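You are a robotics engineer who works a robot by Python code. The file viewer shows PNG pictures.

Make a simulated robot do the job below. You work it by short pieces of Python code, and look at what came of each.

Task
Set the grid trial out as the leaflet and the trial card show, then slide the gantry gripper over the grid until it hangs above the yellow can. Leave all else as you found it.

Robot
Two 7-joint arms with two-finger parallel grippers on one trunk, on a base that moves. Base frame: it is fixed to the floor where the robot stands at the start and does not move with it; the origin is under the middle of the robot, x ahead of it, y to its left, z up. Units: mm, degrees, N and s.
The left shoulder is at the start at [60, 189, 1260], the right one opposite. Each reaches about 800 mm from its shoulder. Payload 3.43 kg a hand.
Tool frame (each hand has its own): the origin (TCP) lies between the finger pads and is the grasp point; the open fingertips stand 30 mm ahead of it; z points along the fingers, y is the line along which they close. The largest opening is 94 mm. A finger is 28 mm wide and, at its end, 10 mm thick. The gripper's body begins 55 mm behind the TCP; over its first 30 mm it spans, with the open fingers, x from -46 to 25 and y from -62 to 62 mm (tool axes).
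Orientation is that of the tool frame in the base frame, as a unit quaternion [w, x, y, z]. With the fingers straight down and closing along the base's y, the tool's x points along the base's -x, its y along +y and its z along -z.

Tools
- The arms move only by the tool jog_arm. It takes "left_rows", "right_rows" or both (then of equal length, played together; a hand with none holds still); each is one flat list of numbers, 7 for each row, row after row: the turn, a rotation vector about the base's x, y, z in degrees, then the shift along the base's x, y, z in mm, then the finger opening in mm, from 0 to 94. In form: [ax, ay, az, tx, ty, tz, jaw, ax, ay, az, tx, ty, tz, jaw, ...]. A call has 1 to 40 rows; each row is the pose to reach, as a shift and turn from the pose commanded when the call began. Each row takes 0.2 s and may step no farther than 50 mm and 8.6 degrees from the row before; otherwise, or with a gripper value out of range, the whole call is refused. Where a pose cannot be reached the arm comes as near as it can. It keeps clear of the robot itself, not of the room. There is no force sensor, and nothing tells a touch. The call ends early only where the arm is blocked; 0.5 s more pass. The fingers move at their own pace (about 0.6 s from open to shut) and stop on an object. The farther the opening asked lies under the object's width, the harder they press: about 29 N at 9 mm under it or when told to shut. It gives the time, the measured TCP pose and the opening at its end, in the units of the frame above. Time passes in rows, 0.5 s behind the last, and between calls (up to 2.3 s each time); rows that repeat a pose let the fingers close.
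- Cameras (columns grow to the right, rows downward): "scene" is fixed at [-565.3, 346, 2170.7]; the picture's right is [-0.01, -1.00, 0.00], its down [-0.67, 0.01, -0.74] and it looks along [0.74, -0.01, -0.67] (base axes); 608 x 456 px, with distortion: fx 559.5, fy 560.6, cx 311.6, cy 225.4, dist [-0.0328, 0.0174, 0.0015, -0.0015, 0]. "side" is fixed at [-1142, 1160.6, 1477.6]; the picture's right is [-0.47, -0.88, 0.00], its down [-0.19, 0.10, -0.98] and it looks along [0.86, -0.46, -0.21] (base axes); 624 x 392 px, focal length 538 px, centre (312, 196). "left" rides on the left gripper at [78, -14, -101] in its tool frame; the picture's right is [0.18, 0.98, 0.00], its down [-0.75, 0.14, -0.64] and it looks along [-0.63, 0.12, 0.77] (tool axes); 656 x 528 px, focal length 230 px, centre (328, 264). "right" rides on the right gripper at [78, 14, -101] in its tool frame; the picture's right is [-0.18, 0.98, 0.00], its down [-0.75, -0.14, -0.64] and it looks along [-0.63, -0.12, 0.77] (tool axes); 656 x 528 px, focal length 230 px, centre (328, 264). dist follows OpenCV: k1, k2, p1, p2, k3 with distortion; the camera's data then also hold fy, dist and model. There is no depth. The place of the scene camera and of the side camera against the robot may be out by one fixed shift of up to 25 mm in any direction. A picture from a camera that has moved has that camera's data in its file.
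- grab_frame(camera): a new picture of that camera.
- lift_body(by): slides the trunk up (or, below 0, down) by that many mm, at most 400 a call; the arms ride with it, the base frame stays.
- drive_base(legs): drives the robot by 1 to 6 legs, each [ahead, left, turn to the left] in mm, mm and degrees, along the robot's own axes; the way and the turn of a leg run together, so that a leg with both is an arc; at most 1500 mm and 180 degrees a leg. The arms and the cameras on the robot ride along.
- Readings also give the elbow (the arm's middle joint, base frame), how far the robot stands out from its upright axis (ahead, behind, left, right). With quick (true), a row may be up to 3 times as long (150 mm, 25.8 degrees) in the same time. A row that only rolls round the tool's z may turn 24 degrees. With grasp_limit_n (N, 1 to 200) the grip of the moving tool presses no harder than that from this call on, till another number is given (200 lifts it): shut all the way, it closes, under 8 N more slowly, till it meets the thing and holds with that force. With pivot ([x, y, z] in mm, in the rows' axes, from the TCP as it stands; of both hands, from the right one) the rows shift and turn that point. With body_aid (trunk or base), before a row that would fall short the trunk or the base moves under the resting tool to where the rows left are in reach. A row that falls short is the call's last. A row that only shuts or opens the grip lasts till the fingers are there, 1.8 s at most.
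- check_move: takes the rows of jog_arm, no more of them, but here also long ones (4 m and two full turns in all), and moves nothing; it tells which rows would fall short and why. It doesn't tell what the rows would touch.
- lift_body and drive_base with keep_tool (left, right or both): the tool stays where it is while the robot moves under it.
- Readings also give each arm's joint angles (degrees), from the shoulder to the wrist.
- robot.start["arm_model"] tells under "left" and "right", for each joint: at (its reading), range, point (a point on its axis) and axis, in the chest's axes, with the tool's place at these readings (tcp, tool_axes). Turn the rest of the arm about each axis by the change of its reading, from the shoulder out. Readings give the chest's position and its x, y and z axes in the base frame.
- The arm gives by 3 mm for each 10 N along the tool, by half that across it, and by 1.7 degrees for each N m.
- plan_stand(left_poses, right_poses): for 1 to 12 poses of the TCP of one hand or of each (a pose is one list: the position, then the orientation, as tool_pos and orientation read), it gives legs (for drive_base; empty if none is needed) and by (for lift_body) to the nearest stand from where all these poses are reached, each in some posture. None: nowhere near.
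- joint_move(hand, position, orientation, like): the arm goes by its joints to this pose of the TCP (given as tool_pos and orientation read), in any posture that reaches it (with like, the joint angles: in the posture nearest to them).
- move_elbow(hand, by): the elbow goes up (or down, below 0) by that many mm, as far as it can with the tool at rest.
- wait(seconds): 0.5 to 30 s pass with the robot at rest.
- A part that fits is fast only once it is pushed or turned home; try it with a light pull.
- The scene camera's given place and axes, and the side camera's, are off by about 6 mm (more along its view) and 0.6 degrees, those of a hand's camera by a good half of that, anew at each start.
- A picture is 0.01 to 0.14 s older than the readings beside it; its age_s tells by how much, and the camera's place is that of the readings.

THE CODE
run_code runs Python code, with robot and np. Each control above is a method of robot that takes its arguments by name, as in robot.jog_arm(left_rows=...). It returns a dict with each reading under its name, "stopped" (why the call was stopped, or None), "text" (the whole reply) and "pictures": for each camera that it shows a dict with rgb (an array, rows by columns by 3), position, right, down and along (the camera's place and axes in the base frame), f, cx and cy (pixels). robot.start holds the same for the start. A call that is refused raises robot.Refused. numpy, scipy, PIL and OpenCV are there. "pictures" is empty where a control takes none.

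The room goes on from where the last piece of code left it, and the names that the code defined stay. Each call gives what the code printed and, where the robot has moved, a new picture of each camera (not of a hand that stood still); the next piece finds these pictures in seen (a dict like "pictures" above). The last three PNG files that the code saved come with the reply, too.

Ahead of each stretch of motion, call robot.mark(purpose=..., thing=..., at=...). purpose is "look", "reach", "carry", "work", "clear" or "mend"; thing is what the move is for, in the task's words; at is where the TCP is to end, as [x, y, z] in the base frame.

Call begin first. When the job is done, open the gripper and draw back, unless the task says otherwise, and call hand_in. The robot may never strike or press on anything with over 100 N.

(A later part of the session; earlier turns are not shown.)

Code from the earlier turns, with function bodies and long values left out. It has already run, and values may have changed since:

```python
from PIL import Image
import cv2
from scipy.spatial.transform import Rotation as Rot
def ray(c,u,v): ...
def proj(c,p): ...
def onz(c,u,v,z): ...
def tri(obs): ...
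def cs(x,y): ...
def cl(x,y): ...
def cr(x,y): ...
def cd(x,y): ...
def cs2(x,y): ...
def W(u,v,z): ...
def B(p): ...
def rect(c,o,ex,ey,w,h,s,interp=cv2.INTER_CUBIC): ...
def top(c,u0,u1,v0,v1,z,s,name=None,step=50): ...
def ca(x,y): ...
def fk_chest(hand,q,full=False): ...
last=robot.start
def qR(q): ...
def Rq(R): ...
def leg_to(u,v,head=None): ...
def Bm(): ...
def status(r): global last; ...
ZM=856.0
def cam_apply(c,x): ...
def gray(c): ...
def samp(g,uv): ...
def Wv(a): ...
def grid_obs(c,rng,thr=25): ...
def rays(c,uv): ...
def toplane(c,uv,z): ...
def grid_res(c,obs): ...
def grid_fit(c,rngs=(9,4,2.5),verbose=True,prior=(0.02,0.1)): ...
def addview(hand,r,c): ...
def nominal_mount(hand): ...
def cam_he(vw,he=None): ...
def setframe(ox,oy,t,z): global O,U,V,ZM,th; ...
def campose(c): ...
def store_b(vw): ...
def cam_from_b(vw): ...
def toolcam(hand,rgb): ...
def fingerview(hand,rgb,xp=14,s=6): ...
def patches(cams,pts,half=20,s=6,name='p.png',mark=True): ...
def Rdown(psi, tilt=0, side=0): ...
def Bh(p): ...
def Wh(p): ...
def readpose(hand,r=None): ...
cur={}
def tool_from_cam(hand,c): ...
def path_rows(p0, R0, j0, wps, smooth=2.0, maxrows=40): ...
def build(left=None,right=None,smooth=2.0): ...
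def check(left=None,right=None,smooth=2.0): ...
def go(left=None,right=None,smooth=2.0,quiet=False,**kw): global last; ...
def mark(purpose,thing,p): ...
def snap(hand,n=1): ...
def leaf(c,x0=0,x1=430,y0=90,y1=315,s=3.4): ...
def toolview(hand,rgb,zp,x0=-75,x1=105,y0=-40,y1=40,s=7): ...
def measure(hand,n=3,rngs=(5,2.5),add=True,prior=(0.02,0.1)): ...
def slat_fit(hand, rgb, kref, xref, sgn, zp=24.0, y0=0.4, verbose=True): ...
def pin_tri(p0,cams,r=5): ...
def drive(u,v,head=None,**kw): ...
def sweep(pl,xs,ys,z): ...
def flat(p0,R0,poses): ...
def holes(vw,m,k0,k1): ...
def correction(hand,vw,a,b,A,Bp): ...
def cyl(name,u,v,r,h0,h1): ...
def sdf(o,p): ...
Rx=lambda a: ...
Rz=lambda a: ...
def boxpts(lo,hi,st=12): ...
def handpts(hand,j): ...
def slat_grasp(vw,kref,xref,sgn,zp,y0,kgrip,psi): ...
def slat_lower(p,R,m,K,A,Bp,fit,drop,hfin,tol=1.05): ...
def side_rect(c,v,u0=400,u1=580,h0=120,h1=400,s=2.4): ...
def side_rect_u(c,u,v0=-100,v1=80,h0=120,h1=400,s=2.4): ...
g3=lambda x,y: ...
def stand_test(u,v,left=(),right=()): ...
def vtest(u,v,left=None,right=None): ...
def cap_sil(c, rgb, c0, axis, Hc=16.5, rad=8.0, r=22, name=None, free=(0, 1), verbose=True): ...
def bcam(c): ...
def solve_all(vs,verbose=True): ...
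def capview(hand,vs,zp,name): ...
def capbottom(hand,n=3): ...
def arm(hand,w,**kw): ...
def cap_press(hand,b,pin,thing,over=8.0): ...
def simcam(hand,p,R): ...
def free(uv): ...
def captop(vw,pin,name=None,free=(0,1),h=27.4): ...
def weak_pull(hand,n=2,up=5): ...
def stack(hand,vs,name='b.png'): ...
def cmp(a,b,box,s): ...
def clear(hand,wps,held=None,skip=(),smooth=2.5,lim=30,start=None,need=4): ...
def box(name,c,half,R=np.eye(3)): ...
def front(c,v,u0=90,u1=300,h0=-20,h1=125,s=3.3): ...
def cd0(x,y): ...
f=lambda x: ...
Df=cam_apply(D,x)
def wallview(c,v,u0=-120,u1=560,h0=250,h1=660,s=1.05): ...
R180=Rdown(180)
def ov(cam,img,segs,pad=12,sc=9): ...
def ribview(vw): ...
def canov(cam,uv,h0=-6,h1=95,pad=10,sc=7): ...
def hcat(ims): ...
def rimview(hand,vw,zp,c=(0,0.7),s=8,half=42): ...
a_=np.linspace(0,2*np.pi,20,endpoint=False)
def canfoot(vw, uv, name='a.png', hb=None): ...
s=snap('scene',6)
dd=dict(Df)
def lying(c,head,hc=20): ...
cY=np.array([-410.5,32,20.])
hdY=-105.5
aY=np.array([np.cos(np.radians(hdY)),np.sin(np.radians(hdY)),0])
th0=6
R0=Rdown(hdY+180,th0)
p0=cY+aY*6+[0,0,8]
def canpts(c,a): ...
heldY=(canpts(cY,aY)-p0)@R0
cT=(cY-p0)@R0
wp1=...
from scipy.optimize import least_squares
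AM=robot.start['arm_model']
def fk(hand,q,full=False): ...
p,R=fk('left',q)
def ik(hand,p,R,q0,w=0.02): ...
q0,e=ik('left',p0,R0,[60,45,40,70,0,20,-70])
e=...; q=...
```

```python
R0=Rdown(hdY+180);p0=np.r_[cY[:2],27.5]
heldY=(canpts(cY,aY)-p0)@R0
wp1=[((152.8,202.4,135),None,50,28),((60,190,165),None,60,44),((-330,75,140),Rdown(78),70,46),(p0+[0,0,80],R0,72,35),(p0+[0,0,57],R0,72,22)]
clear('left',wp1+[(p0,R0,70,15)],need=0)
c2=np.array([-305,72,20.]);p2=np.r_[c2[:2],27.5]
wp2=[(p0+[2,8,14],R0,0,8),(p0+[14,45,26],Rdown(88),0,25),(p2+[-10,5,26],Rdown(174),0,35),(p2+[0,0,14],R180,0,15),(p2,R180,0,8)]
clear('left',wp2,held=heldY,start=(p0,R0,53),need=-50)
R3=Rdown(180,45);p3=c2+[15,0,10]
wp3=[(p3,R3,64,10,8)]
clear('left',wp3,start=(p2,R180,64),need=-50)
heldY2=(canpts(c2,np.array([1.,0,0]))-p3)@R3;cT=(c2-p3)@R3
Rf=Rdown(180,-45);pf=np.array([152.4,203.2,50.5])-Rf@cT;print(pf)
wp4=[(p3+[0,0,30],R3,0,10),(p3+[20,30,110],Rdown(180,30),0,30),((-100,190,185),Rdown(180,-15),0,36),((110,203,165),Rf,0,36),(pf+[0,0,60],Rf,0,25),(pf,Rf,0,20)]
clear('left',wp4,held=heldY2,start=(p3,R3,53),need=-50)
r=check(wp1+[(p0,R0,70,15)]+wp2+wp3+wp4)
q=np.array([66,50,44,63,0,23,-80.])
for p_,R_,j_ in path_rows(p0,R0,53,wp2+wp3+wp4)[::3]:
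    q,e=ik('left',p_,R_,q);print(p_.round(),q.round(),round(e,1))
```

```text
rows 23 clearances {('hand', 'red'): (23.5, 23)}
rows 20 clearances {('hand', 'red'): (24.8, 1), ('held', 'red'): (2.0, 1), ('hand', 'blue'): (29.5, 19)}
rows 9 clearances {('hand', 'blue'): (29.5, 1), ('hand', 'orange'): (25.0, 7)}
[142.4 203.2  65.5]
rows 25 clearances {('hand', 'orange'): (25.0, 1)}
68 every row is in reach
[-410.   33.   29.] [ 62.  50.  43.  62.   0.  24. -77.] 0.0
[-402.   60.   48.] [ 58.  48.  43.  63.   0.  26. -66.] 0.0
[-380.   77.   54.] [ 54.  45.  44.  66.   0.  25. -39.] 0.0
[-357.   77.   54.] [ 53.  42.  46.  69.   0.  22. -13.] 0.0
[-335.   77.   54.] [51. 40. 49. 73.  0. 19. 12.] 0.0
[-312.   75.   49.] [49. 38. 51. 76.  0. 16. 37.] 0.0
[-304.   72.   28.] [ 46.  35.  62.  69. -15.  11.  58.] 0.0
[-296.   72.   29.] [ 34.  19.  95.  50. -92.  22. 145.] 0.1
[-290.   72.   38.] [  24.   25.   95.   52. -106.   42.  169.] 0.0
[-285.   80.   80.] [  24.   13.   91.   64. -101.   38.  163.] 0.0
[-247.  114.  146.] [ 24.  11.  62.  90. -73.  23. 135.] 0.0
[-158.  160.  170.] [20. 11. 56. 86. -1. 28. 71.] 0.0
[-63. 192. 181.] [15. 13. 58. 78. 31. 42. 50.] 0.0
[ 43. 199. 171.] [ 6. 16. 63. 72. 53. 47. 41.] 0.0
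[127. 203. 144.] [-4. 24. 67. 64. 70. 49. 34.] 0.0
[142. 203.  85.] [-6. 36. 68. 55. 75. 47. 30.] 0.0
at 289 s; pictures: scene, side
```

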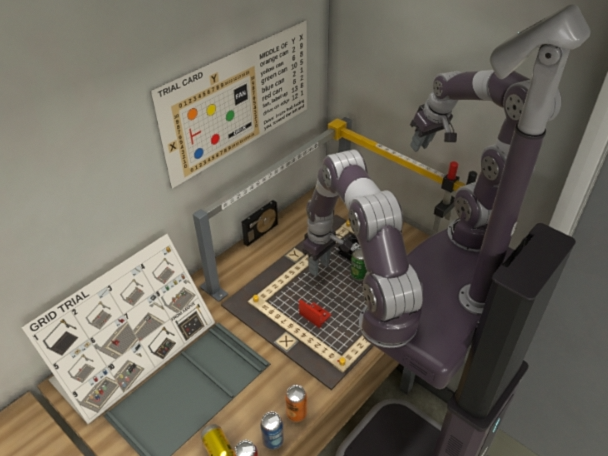

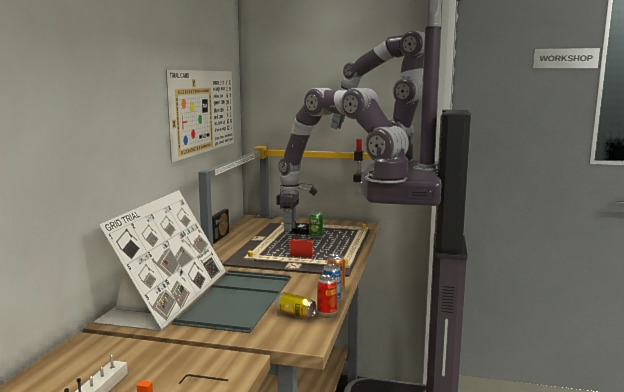

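```python
for cu in (-395,-360,-330):
  for ps in (165,180):
    c2=np.array([cu,74,20.]);p2=np.r_[c2[:2],27.5];ax=-np.array([np.cos(np.radians(ps)),np.sin(np.radians(ps)),0])
    R3=Rdown(ps,45);p3=c2+15*ax+[0,0,10]
    q,e=ik('left',p2,Rdown(ps),np.array([55,42,44,68,0,23,30.]));out=[q.round()]
    for p_,R_,j_ in path_rows(p2,Rdown(ps),53,[(p3,R3,64,10,8)]):
        q,e=ik('left',p_,R_,q)
    print(cu,ps,out[0],q.round(),round(e,1))
    clear('left',[(p3,R3,64,10,8)],start=(p2,Rdown(ps),64),need=-50)
```

```text
-395 165 [56. 52. 41. 61.  0. 25. 19.] [  45.   29.   95.   43. -142.   34.  169.] 0.0
rows 9 clearances {('hand', 'blue'): (4.1, 9)}
-395 180 [56. 52. 41. 61.  0. 25. 34.] [  39.   32.   95.   34. -110.   36.  155.] 0.0
rows 9 clearances {}
-360 165 [53. 47. 46. 66.  0. 20. 22.] [  40.   27.   95.   50. -139.   39.  172.] 1.4
rows 9 clearances {('hand', 'blue'): (12.9, 7), ('hand', 'orange'): (29.8, 9)}
-360 180 [53. 47. 46. 66.  0. 20. 37.] [  34.   30.   95.   41. -110.   39.  161.] 0.0
rows 9 clearances {}
-330 165 [50. 44. 49. 71.  0. 16. 24.] [  34.   26.   95.   54. -132.   41.  172.] 5.5
rows 9 clearances {('hand', 'blue'): (20.7, 7), ('hand', 'orange'): (6.1, 9)}
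-330 180 [50. 44. 49. 71.  0. 16. 39.] [  29.   28.   95.   46. -108.   41.  166.] 0.0
rows 9 clearances {('hand', 'orange'): (27.0, 8)}
at 289 s; pictures: none, as the robot has not moved
```

```python
mark('mend','yellow can',p0+[0,0,57])
arm('left',wp1,grasp_limit_n=200)
vL=snap('left',4);print(tool_from_cam('left',vL['cf'])[0])
a=toolview('left',vL['c']['rgb'],65.5,-70,90,-55,55,6)
Image.fromarray(a).save('a.png')
Image.fromarray(ov(vL['cf'],vL['c']['rgb'],lying(cY,hdY),20,5)).save('b.png')
```

```text
stopped None t 293.9 robot [ 147.89 -225.07] 48.4 chest z 1267.0
left [-409.51   29.99  942.  ] psi 74.84 z [  -0.1    0.3 -100. ] w 71.5 [62.1, 42.2, 38.3, 73.8, 0.1, 25.7, -77.5]
right [ 433.73   76.69 1296.5 ] psi 72.04 z [ 10.   30.7 -94.6] w 20.5 [23.6, -16.3, -2.7, 135.6, 2.7, 44.7, -7.0]
left rows 19 read-cmd [ 0.99 -2.01  1.1 ]
[-411.01   30.21   85.37]
at 294 s; pictures: scene, left, side, a.png, b.png
```

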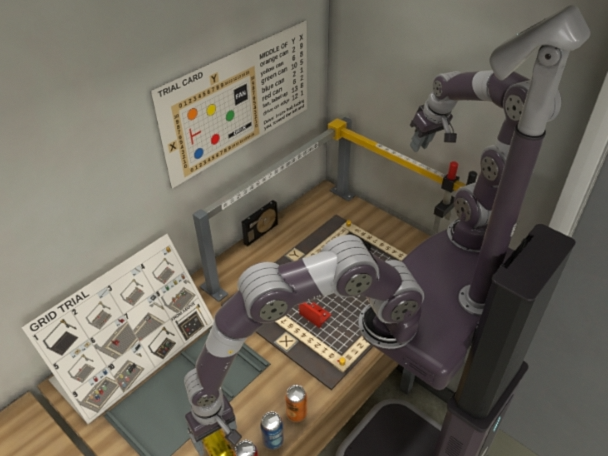

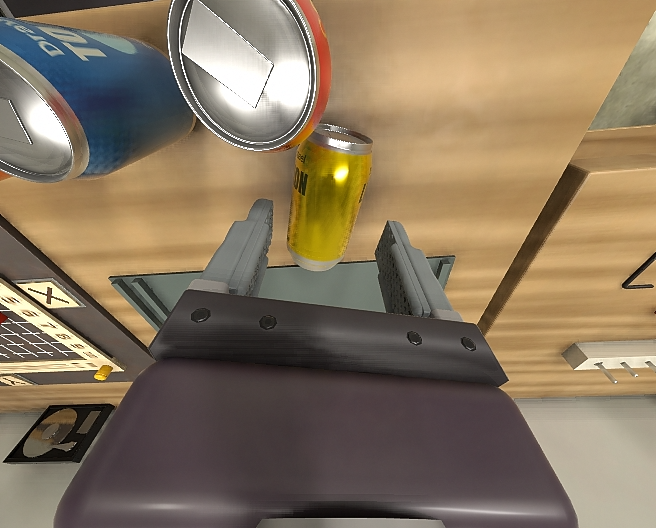

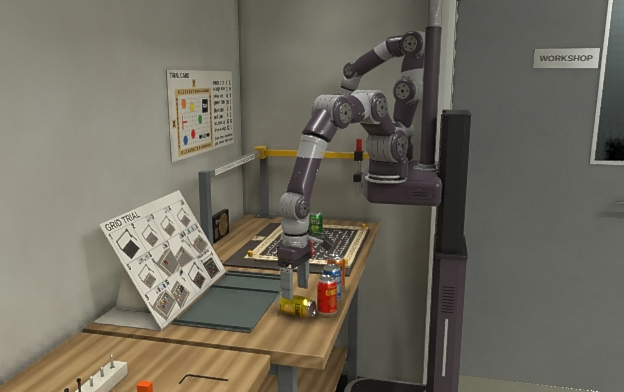

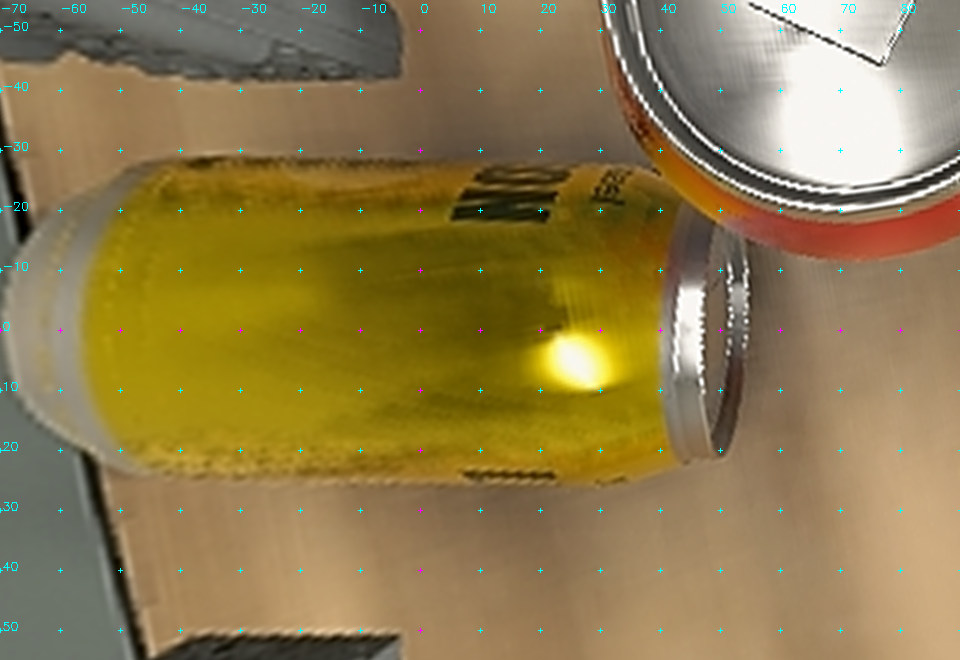

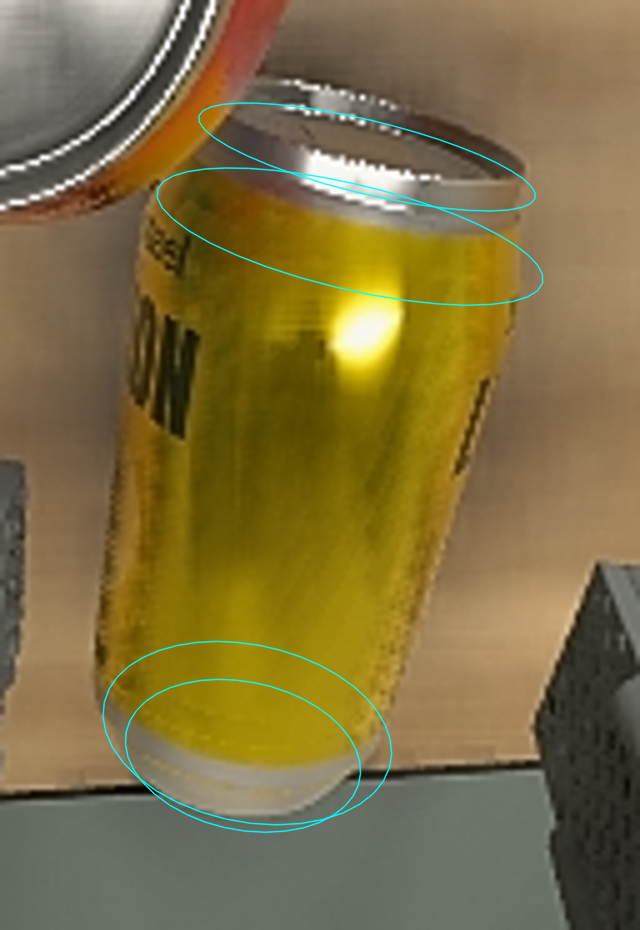

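```python
p0=np.array([-408.6,30.4,26.5]);R0=Rdown(73.2)
wp=[(p0+[0,0,40],R0,72,15),(p0,R0,68,18)]
clear('left',wp)
mark('mend','yellow can',p0)
arm('left',wp,smooth=1.5,quiet=True)
def shut(hand,hold=2,**kw):
    global last
    last=robot.jog_arm(**{hand+'_rows':[0,0,0,0,0,0,0]*(1+hold)},grasp_limit_n=kw.get('n',200));cur[hand]=(cur[hand][0],cur[hand][1],0);print('t',last['clock'],'width',last[hand+'_width'])
shut('left')
vL2=snap('left',3)
mark('mend','yellow can',p0+[2,8,14])
arm('left',[(p0+[2,8,14],R0,0,8)],smooth=1.0)
vL3=snap('left',3)
Image.fromarray(np.vstack([toolview('left',v_['c']['rgb'],8.5,-60,80,-40,40,6) for v_ in (vL2,vL3)])).save('a.png')
```

```text
rows 6 clearances {('hand', 'red'): (22.1, 6)}
t 296.4 width 55.3
stopped None t 297.4 robot [ 147.89 -225.07] 48.4 chest z 1267.0
left [-406.51   38.67  898.  ] psi 73.54 z [   0.3    0.5 -100. ] w 55.3 [61.1, 49.5, 38.6, 69.2, 0.7, 22.6, -78.3]
right [ 433.74   76.83 1296.5 ] psi 72.04 z [ 10.   30.7 -94.6] w 20.5 [23.7, -16.3, -2.7, 135.6, 2.7, 44.7, -7.1]
left rows 4 read-cmd [0.09 0.27 1.1 ]
at 297 s; pictures: scene, left, side, a.png
```

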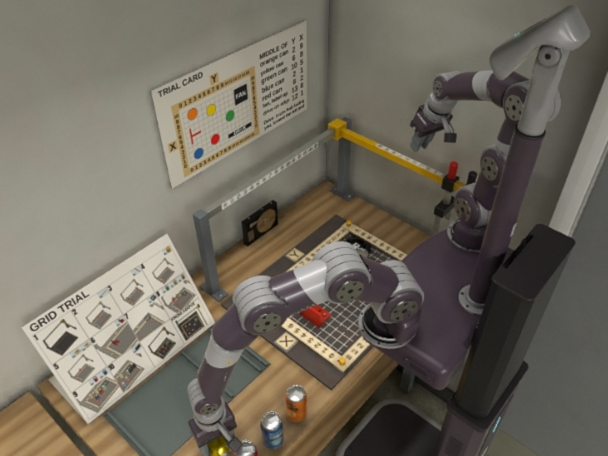

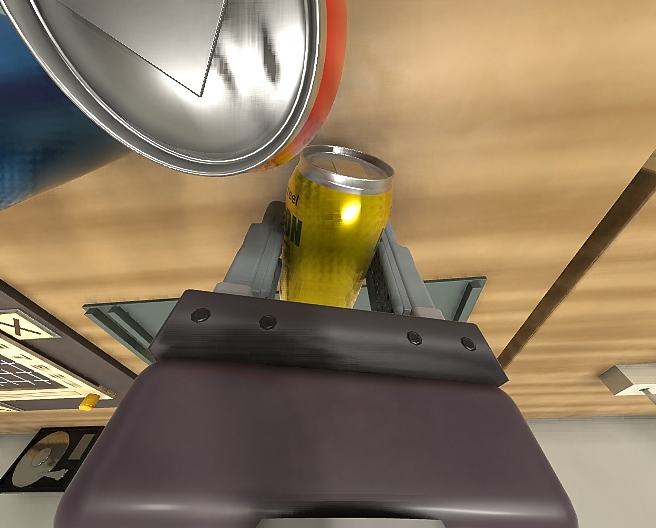

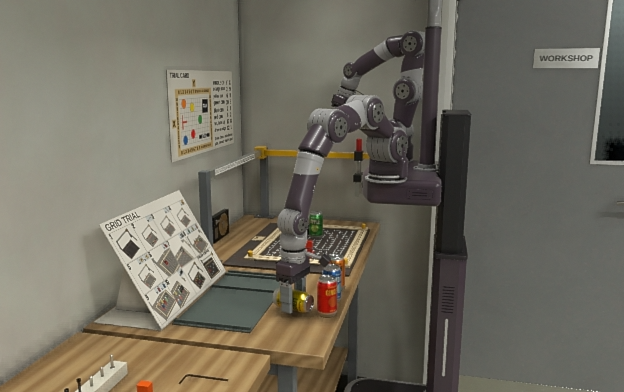

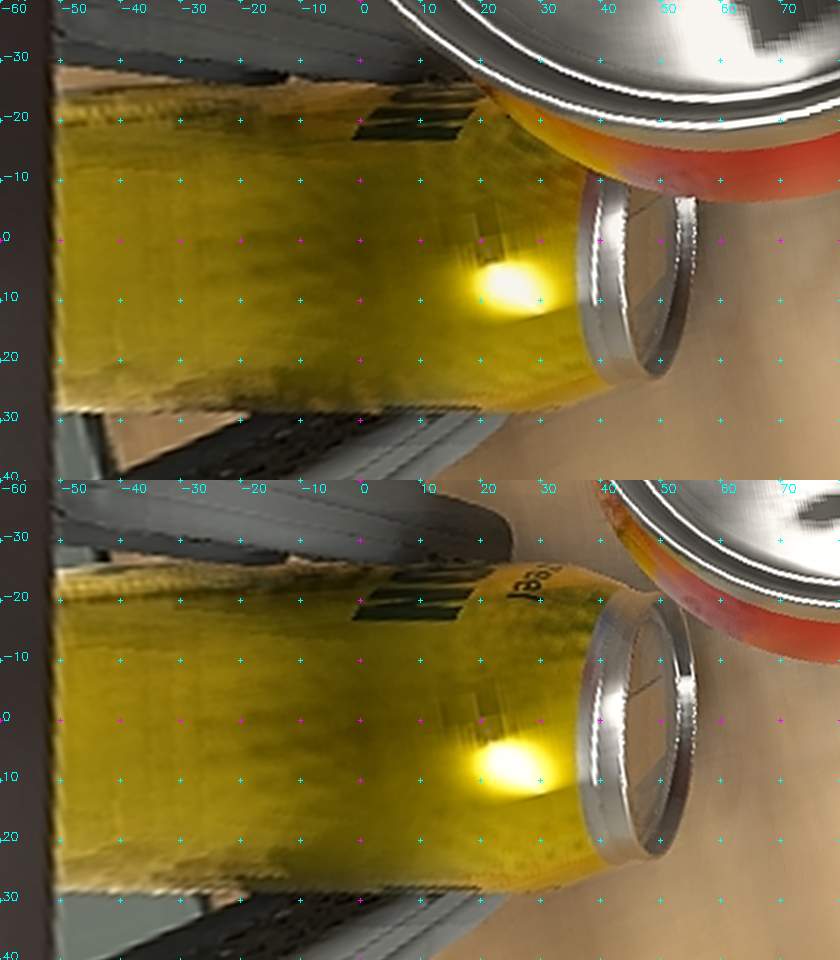

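```python
heldY=canpts(np.array([-0.5,0.7,8.5]),np.array([1.,0,0]))
p2=np.array([-388,74,26.2])
wp2=[(p0+[8,40,22],Rdown(84),0,20),(p2+[0,0,22],Rdown(172),0,25),(p2+[0,0,12],R180,0,12),(p2,R180,0,7)]
clear('left',wp2,held=heldY)
mark('mend','yellow can',p2)
arm('left',wp2)
vL4=snap('left',3);print(tool_from_cam('left',vL4['cf'])[0])
Image.fromarray(np.vstack([toolview('left',v_['c']['rgb'],8.5,-60,80,-40,40,6) for v_ in (vL3,vL4)])).save('a.png')
R3=Rdown(180,45);c2=p2+[-0.5,0,-7];p3=c2+[15,0,10.5]
r=check([(None,None,66),(p3,R3,66,10,8)])
```

```text
rows 18 clearances {('held', 'red'): (11.7, 1)}
stopped None t 301.2 robot [ 147.89 -225.07] 48.4 chest z 1267.0
left [-386.29   73.74  883.6 ] psi -179.88 z [  -0.4    0.5 -100. ] w 55.3 [55.5, 52.5, 38.0, 67.4, -0.1, 21.7, 34.6]
right [ 433.83   77.04 1296.4 ] psi 72.04 z [ 10.   30.7 -94.6] w 20.5 [23.7, -16.3, -2.7, 135.6, 2.8, 44.7, -7.2]
left rows 18 read-cmd [ 1.71 -0.26  1.  ]
[-389.53   74.26   26.86]
10 every row is in reach
at 301 s; pictures: scene, left, side, a.png
```

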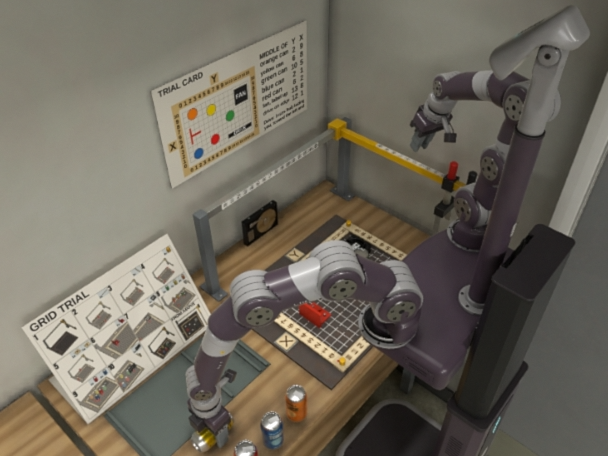

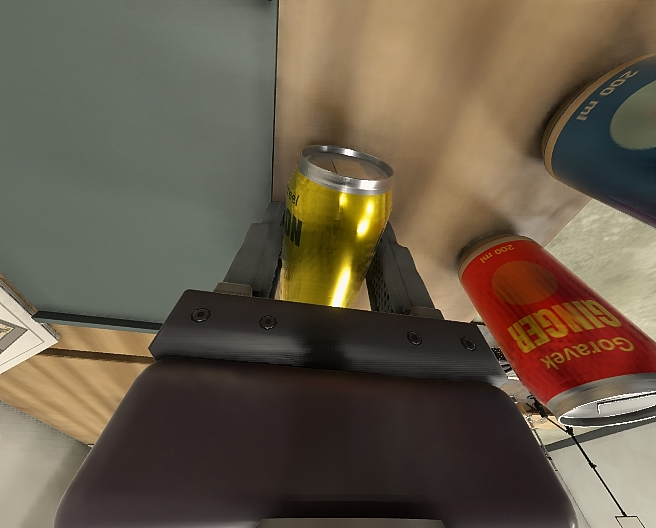

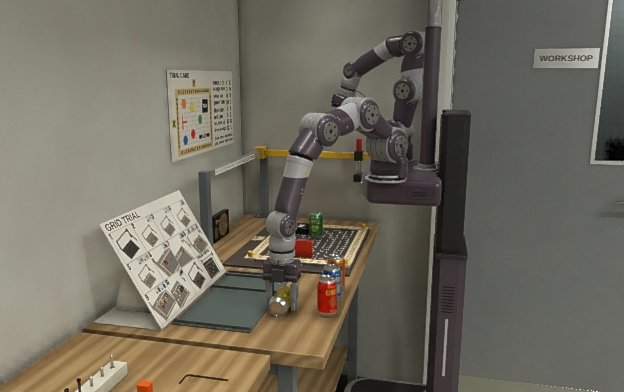

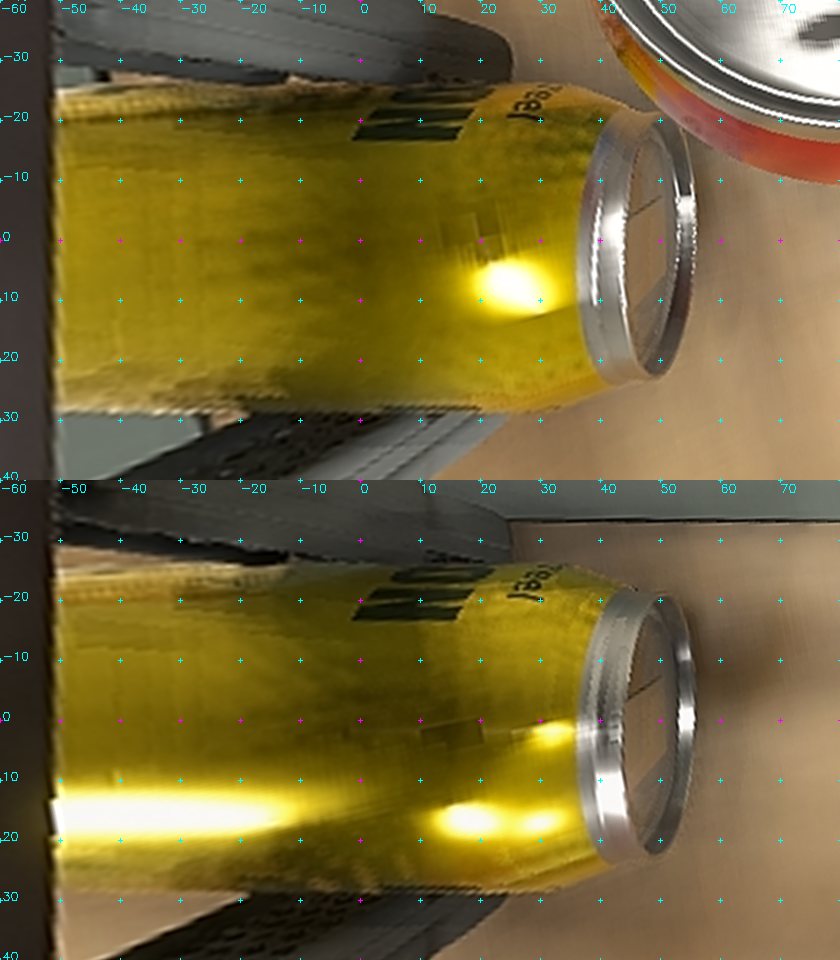

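```python
p3=np.array([-373.5,74,29.3])
mark('mend','yellow can',p3)
arm('left',[(None,None,66)],smooth=0.5,quiet=True)
wp3=[(p2+[3,0,5],Rdown(180,8),66,6,5),(p2+[9,0,5.5],Rdown(180,28),66,6,5),(p3,R3,66,6,5)]
clear('left',wp3)
arm('left',wp3)
vL5=snap('left',3);print(tool_from_cam('left',vL5['cf'])[0])
Image.fromarray(ov(vL5['cf'],vL5['c']['rgb'],lying((-388.5,74.7),0,19),25,5)).save('a.png')
```

```text
rows 12 clearances {}
stopped None t 305.1 robot [ 147.89 -225.07] 48.4 chest z 1264.2
left [-371.88   73.16  885.7 ] psi -179.61 z [-71.3  -0.2 -70.2] w 66.1 [38.0, 31.0, 94.0, 38.8, -112.1, 37.2, 159.0]
right [ 434.59   77.99 1296.6 ] psi 72.04 z [ 10.   30.7 -94.6] w 20.5 [23.6, -16.3, -3.2, 135.4, 2.7, 45.3, -7.0]
left rows 12 read-cmd [ 1.62 -0.84  0.  ]
[-373.02   75.25   29.5 ]
at 305 s; pictures: scene, left, side, a.png
```

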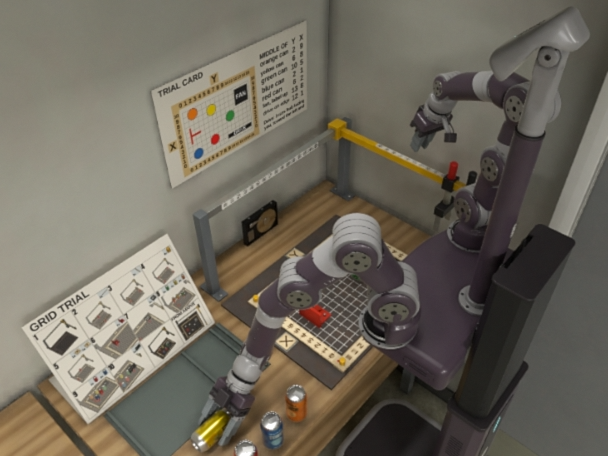

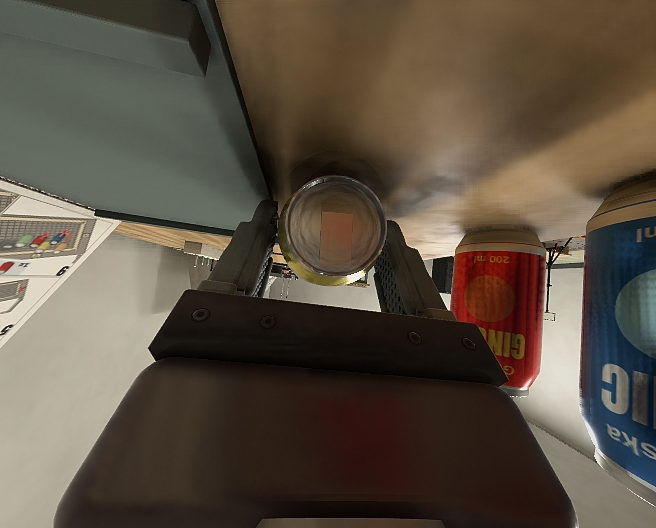

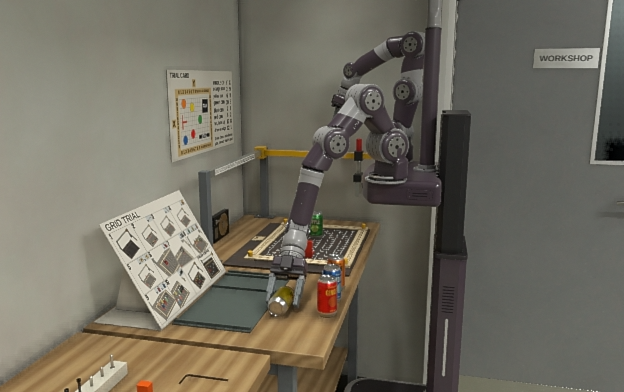

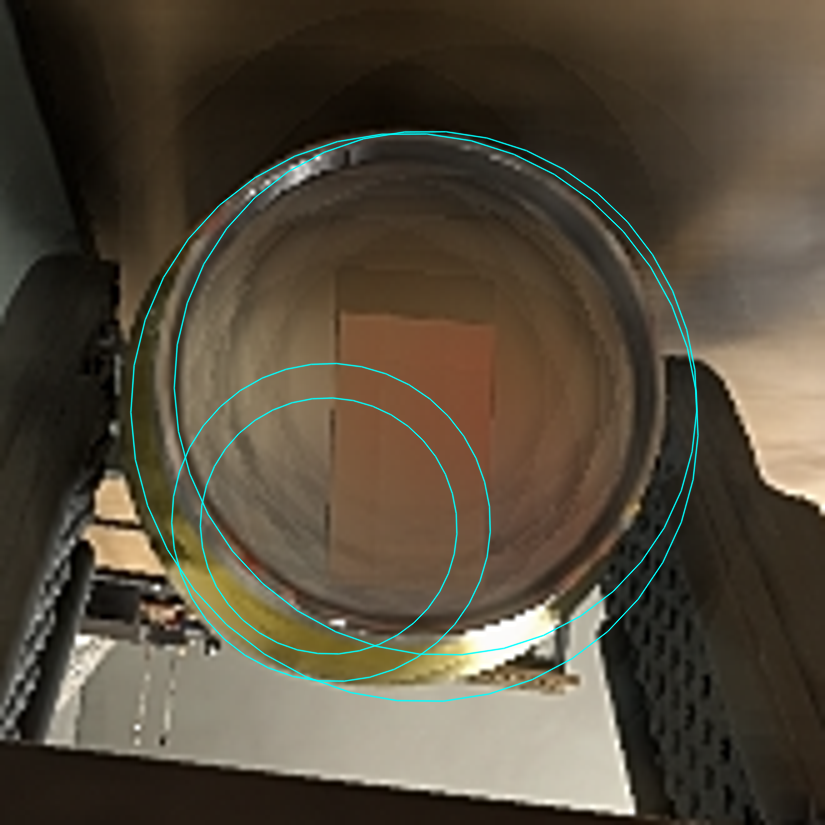

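```python
mark('mend','yellow can',p3)
shut('left')
vL6=snap('left',3)
mark('mend','yellow can',p3+[0,0,18])
arm('left',[(p3+[0,0,18],R3,0,8)],smooth=1.0)
vL7=snap('left',3)
Image.fromarray(np.hstack([np.array(Image.fromarray(v_['c']['rgb']).crop((255,155,415,305)).resize((720,675),Image.BICUBIC)) for v_ in (vL6,vL7)])).save('a.png')
d=snap('side',4);s=snap('scene',4);dd=dict(Df);dd['rgb']=d['rgb']
Image.fromarray(hcat([ov(s,s['rgb'],lying((-388.5,74.7),0,37),8,12),ov(dd,dd['rgb'],lying((-388.5,74.7),0,37),8,12)])).save('b.png')
```

```text
t 306.1 width 56.0
stopped None t 307.4 robot [ 147.89 -225.07] 48.4 chest z 1269.1
left [-372.42   73.48  903.5 ] psi -179.79 z [-71.    0.2 -70.4] w 56.0 [38.0, 29.3, 89.0, 47.4, -114.3, 37.8, 161.7]
right [ 434.24   78.08 1296.5 ] psi 72.03 z [  9.9  30.6 -94.7] w 20.5 [23.6, -16.3, -2.3, 135.9, 2.7, 44.0, -7.1]
left rows 4 read-cmd [ 1.08 -0.52 -0.2 ]
at 307 s; pictures: scene, left, side, a.png, b.png
```

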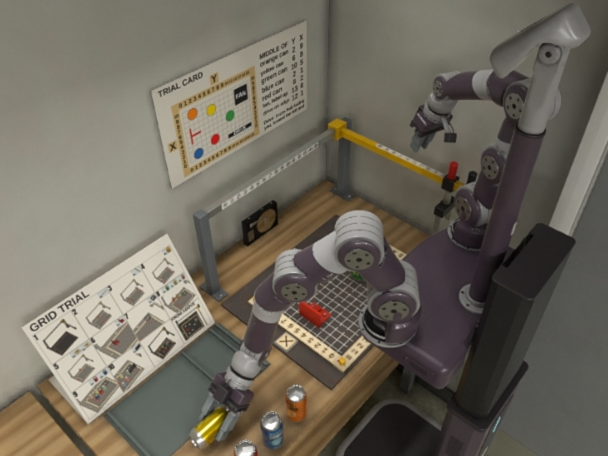

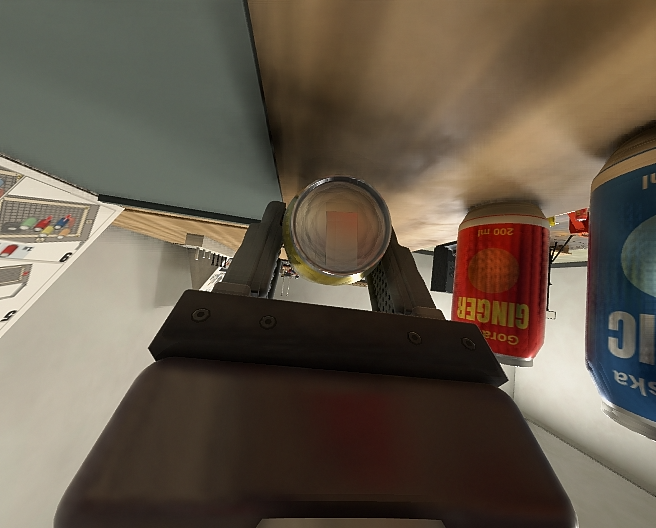

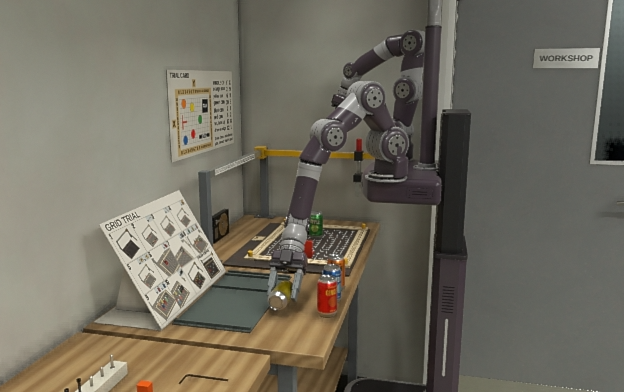

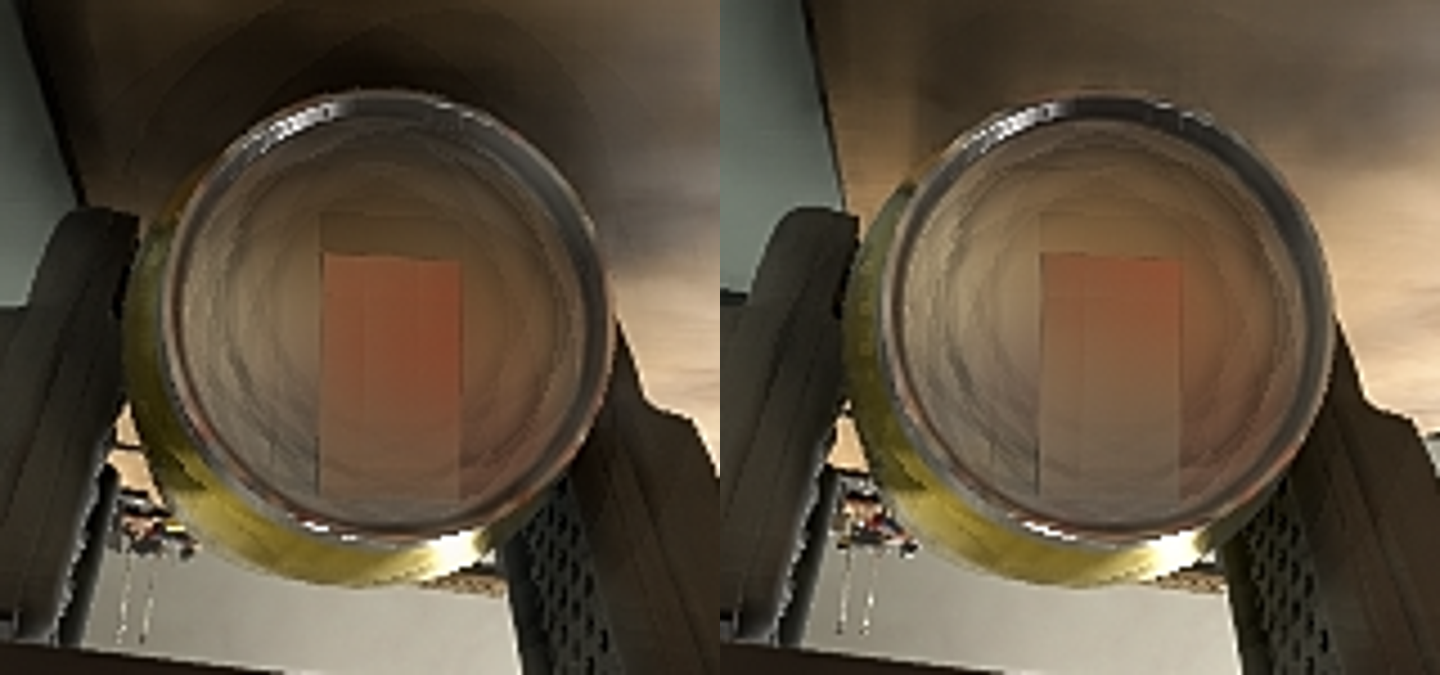

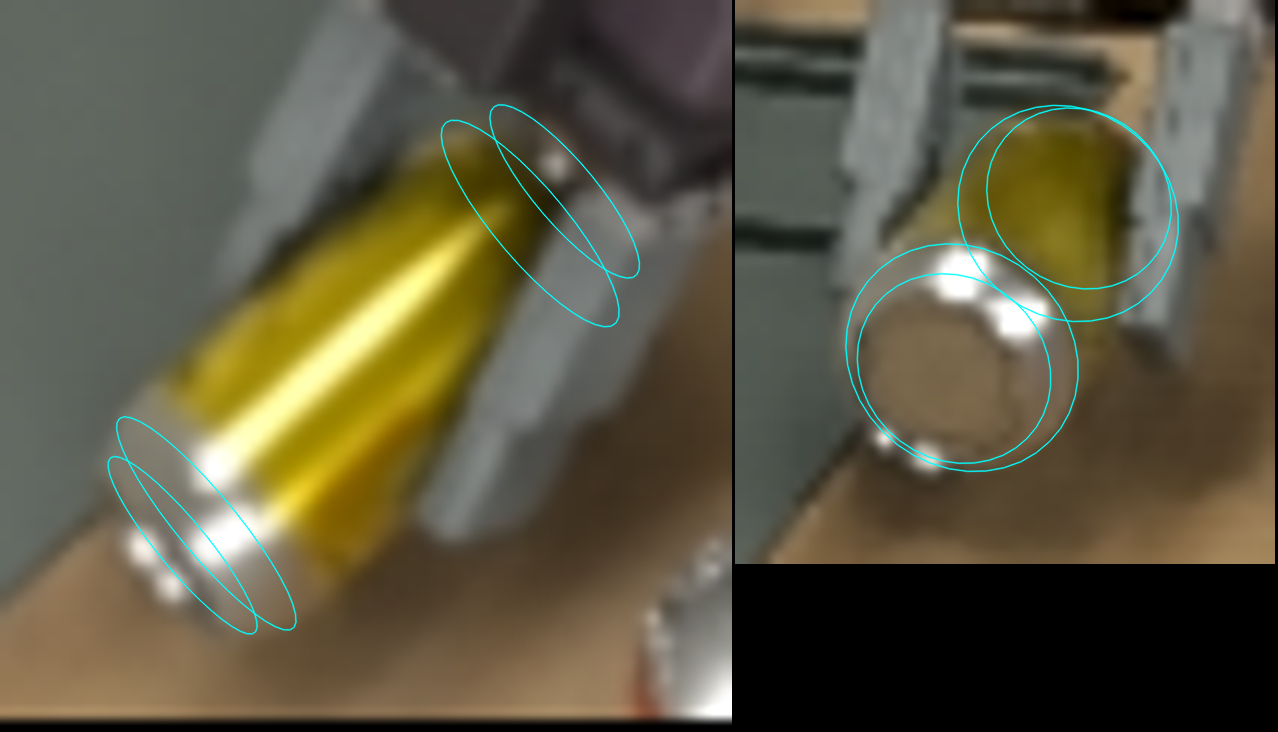

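```python
pc=cur['left'][0];c2=pc+[-17.5,-0.7*-1*0+0.7,-10.5]
heldY2=(canpts(c2,np.array([1.,0,0]))-pc)@R3;cT=(c2-pc)@R3
Rf=Rdown(180,-45);pf=np.array([152.4,203.2,50.5])-Rf@cT;print(pf)
wp4=[(pc+[10,10,60],Rdown(180,36),0,20,5),((-250,150,165),Rdown(180,5),0,32,6),((-80,195,185),Rdown(180,-25),0,34,6),((105,pf[1],165),Rf,0,34,6),(pf+[0,0,62],Rf,0,25),(pf+[0,0,16],Rf,0,18)]
clear('left',wp4,held=heldY2,need=12)
r=check(wp4)
assert 'every row' in r['text']
mark('mend','yellow can',pf+[0,0,16])
arm('left',wp4,smooth=3)
vL8=measure('left',4,add=False)
d=snap('side',4);s=snap('scene',4);dd=dict(Df);dd['rgb']=d['rgb']
Image.fromarray(hcat([canov(s,(152.4,203.2),16,117,sc=10),canov(dd,(152.4,203.2),16,117,sc=12)])).save('b.png')
b=top(vL8['cf'],152.4-42,152.4+42,203.2-42,203.2+42,ZM+vL8['tp'][2]+33,8,step=10);cv2.circle(b,(42*8,42*8),int(22.3*8),(255,0,255),1,cv2.LINE_AA)
Image.fromarray(b).save('a.png')
```

```text
[141.9 202.5  68. ]
rows 27 clearances {}
26 every row is in reach
stopped None t 313.7 robot [ 147.89 -225.07] 48.4 chest z 1269.6
left [143.1  201.92 941.5 ] psi -179.54 z [ 70.   -0.4 -71.5] w 56.0 [-6.1, 55.4, 25.2, 90.8, 87.0, 44.2, 12.7]
right [ 434.88   79.31 1296.7 ] psi 72.03 z [  9.9  30.6 -94.7] w 20.5 [23.6, -16.5, -2.1, 135.6, 2.7, 44.3, -7.0]
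left rows 27 read-cmd [ 1.2  -0.58  1.1 ]
n 408 mad 0.05 dB [0.47 0.34 0.05] rotB [-0.03  0.06 -0.04]
vision TCP [141.1  203.33  84.2 ] vis-cmd [-0.8   0.83  0.2 ] rot vis-cmd [-0.39  0.64  0.08] rot vis-read [0.02 0.04 0.03]
at 314 s; pictures: scene, left, side, b.png, a.png
```

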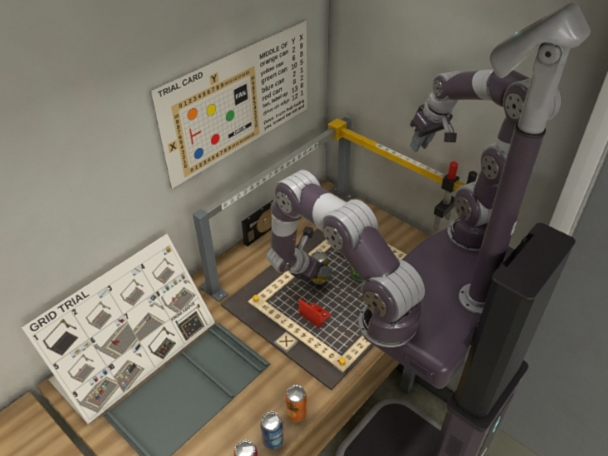

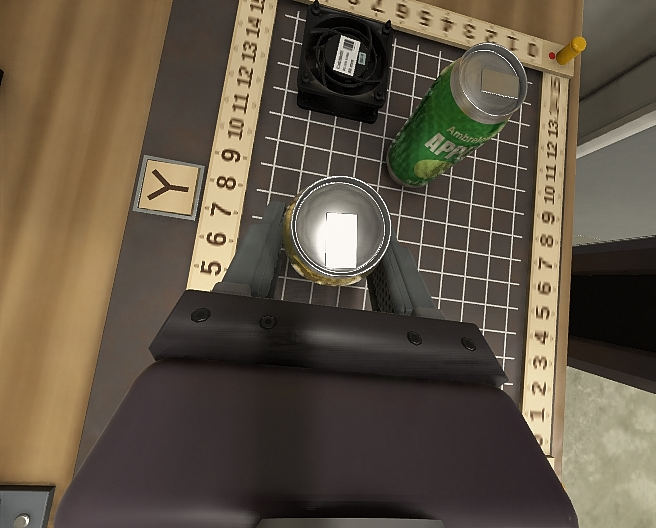

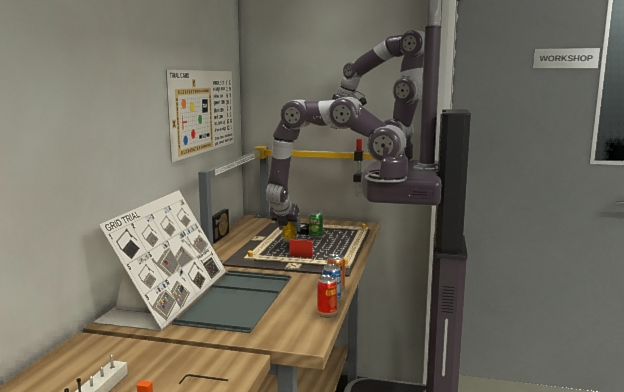

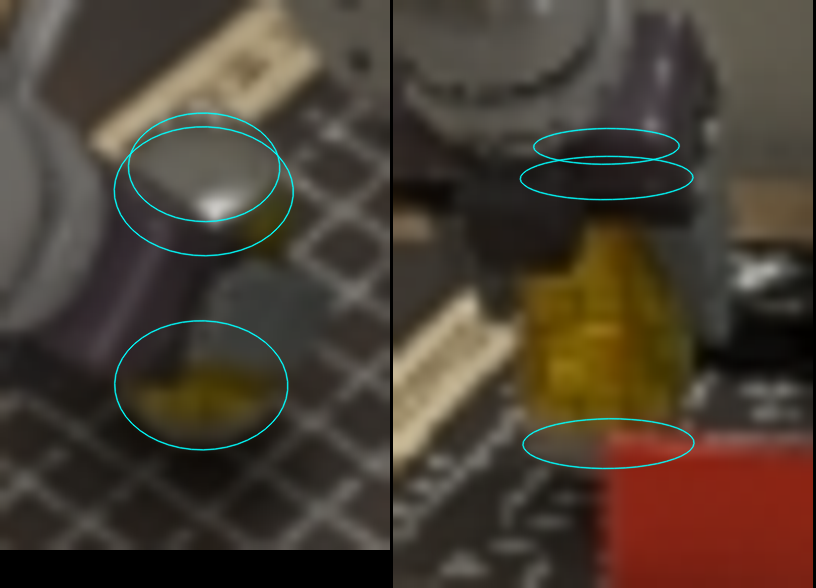

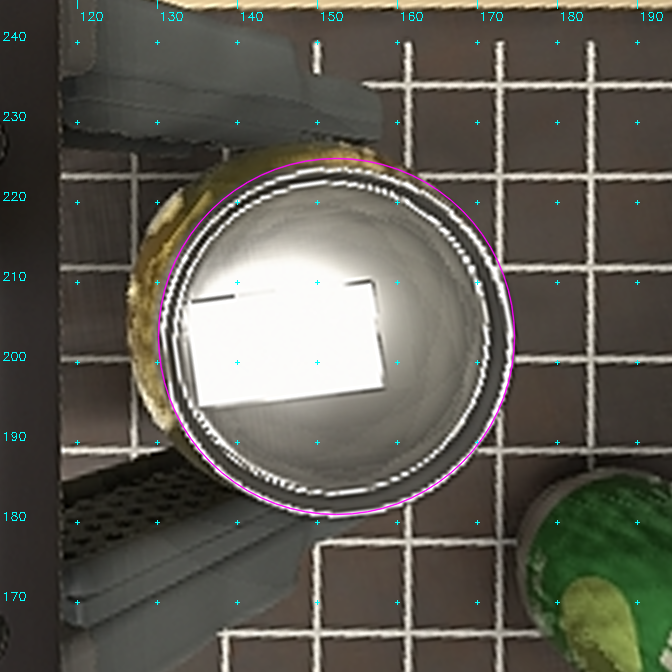

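```python
pf=np.array([141.9,203.0,67.3])
mark('mend','yellow can',pf)
arm('left',[(pf+[0,0,6],None,0,7),(pf,None,0,4)],smooth=1.0)
vL9=measure('left',3,add=False)
mark('clear','yellow can',pf)
arm('left',[(None,None,76)],smooth=0.5,quiet=True)
vLa=measure('left',4,add=False)
def lidview(vw,uv,h=101,s=8):
    b=top(vw['cf'],uv[0]-42,uv[0]+42,uv[1]-42,uv[1]+42,ZM+h,s,step=10);cv2.circle(b,(42*s,42*s),int(22.3*s),(255,0,255),1,cv2.LINE_AA);return b
Image.fromarray(np.hstack([lidview(vLa,(152.4,203.2)),lidview(vLa,(254,127))])).save('a.png')
Image.fromarray(np.hstack([top(vLa['cf'],150,230,300,375,ZM+4.8,8,step=10),top(vLa['cf'],280,380,155,255,ZM+25.5,6,step=10)])).save('b.png')
```

```text
stopped None t 314.9 robot [ 147.89 -225.07] 48.4 chest z 1269.1
left [142.32 201.76 928.4 ] psi -179.74 z [ 70.5  -0.  -71. ] w 56.0 [-6.0, 58.0, 25.6, 88.4, 87.8, 44.6, 11.5]
right [ 436.86   77.99 1297.  ] psi 72.01 z [  9.7  30.7 -94.7] w 20.5 [23.6, -16.5, -2.1, 135.6, 2.7, 44.2, -7.0]
left rows 5 read-cmd [ 0.42 -1.24  4.7 ]
n 413 mad 0.05 dB [-0.53  0.77  0.27] rotB [-0.03  0.06  0.04]
vision TCP [140.25 203.65  70.35] vis-cmd [-1.65  0.65  3.05] rot vis-cmd [-0.08  0.23  0.08] rot vis-read [ 0.06  0.03 -0.05]
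n 415 mad 0.05 dB [-0.34  0.37  0.38] rotB [0.06 0.07 0.01]
vision TCP [140.02 203.75  67.24] vis-cmd [-1.88  0.75 -0.06] rot vis-cmd [-0.22  0.1   0.09] rot vis-read [-0.04  0.07  0.03]
at 316 s; pictures: scene, left, side, a.png, b.png
```

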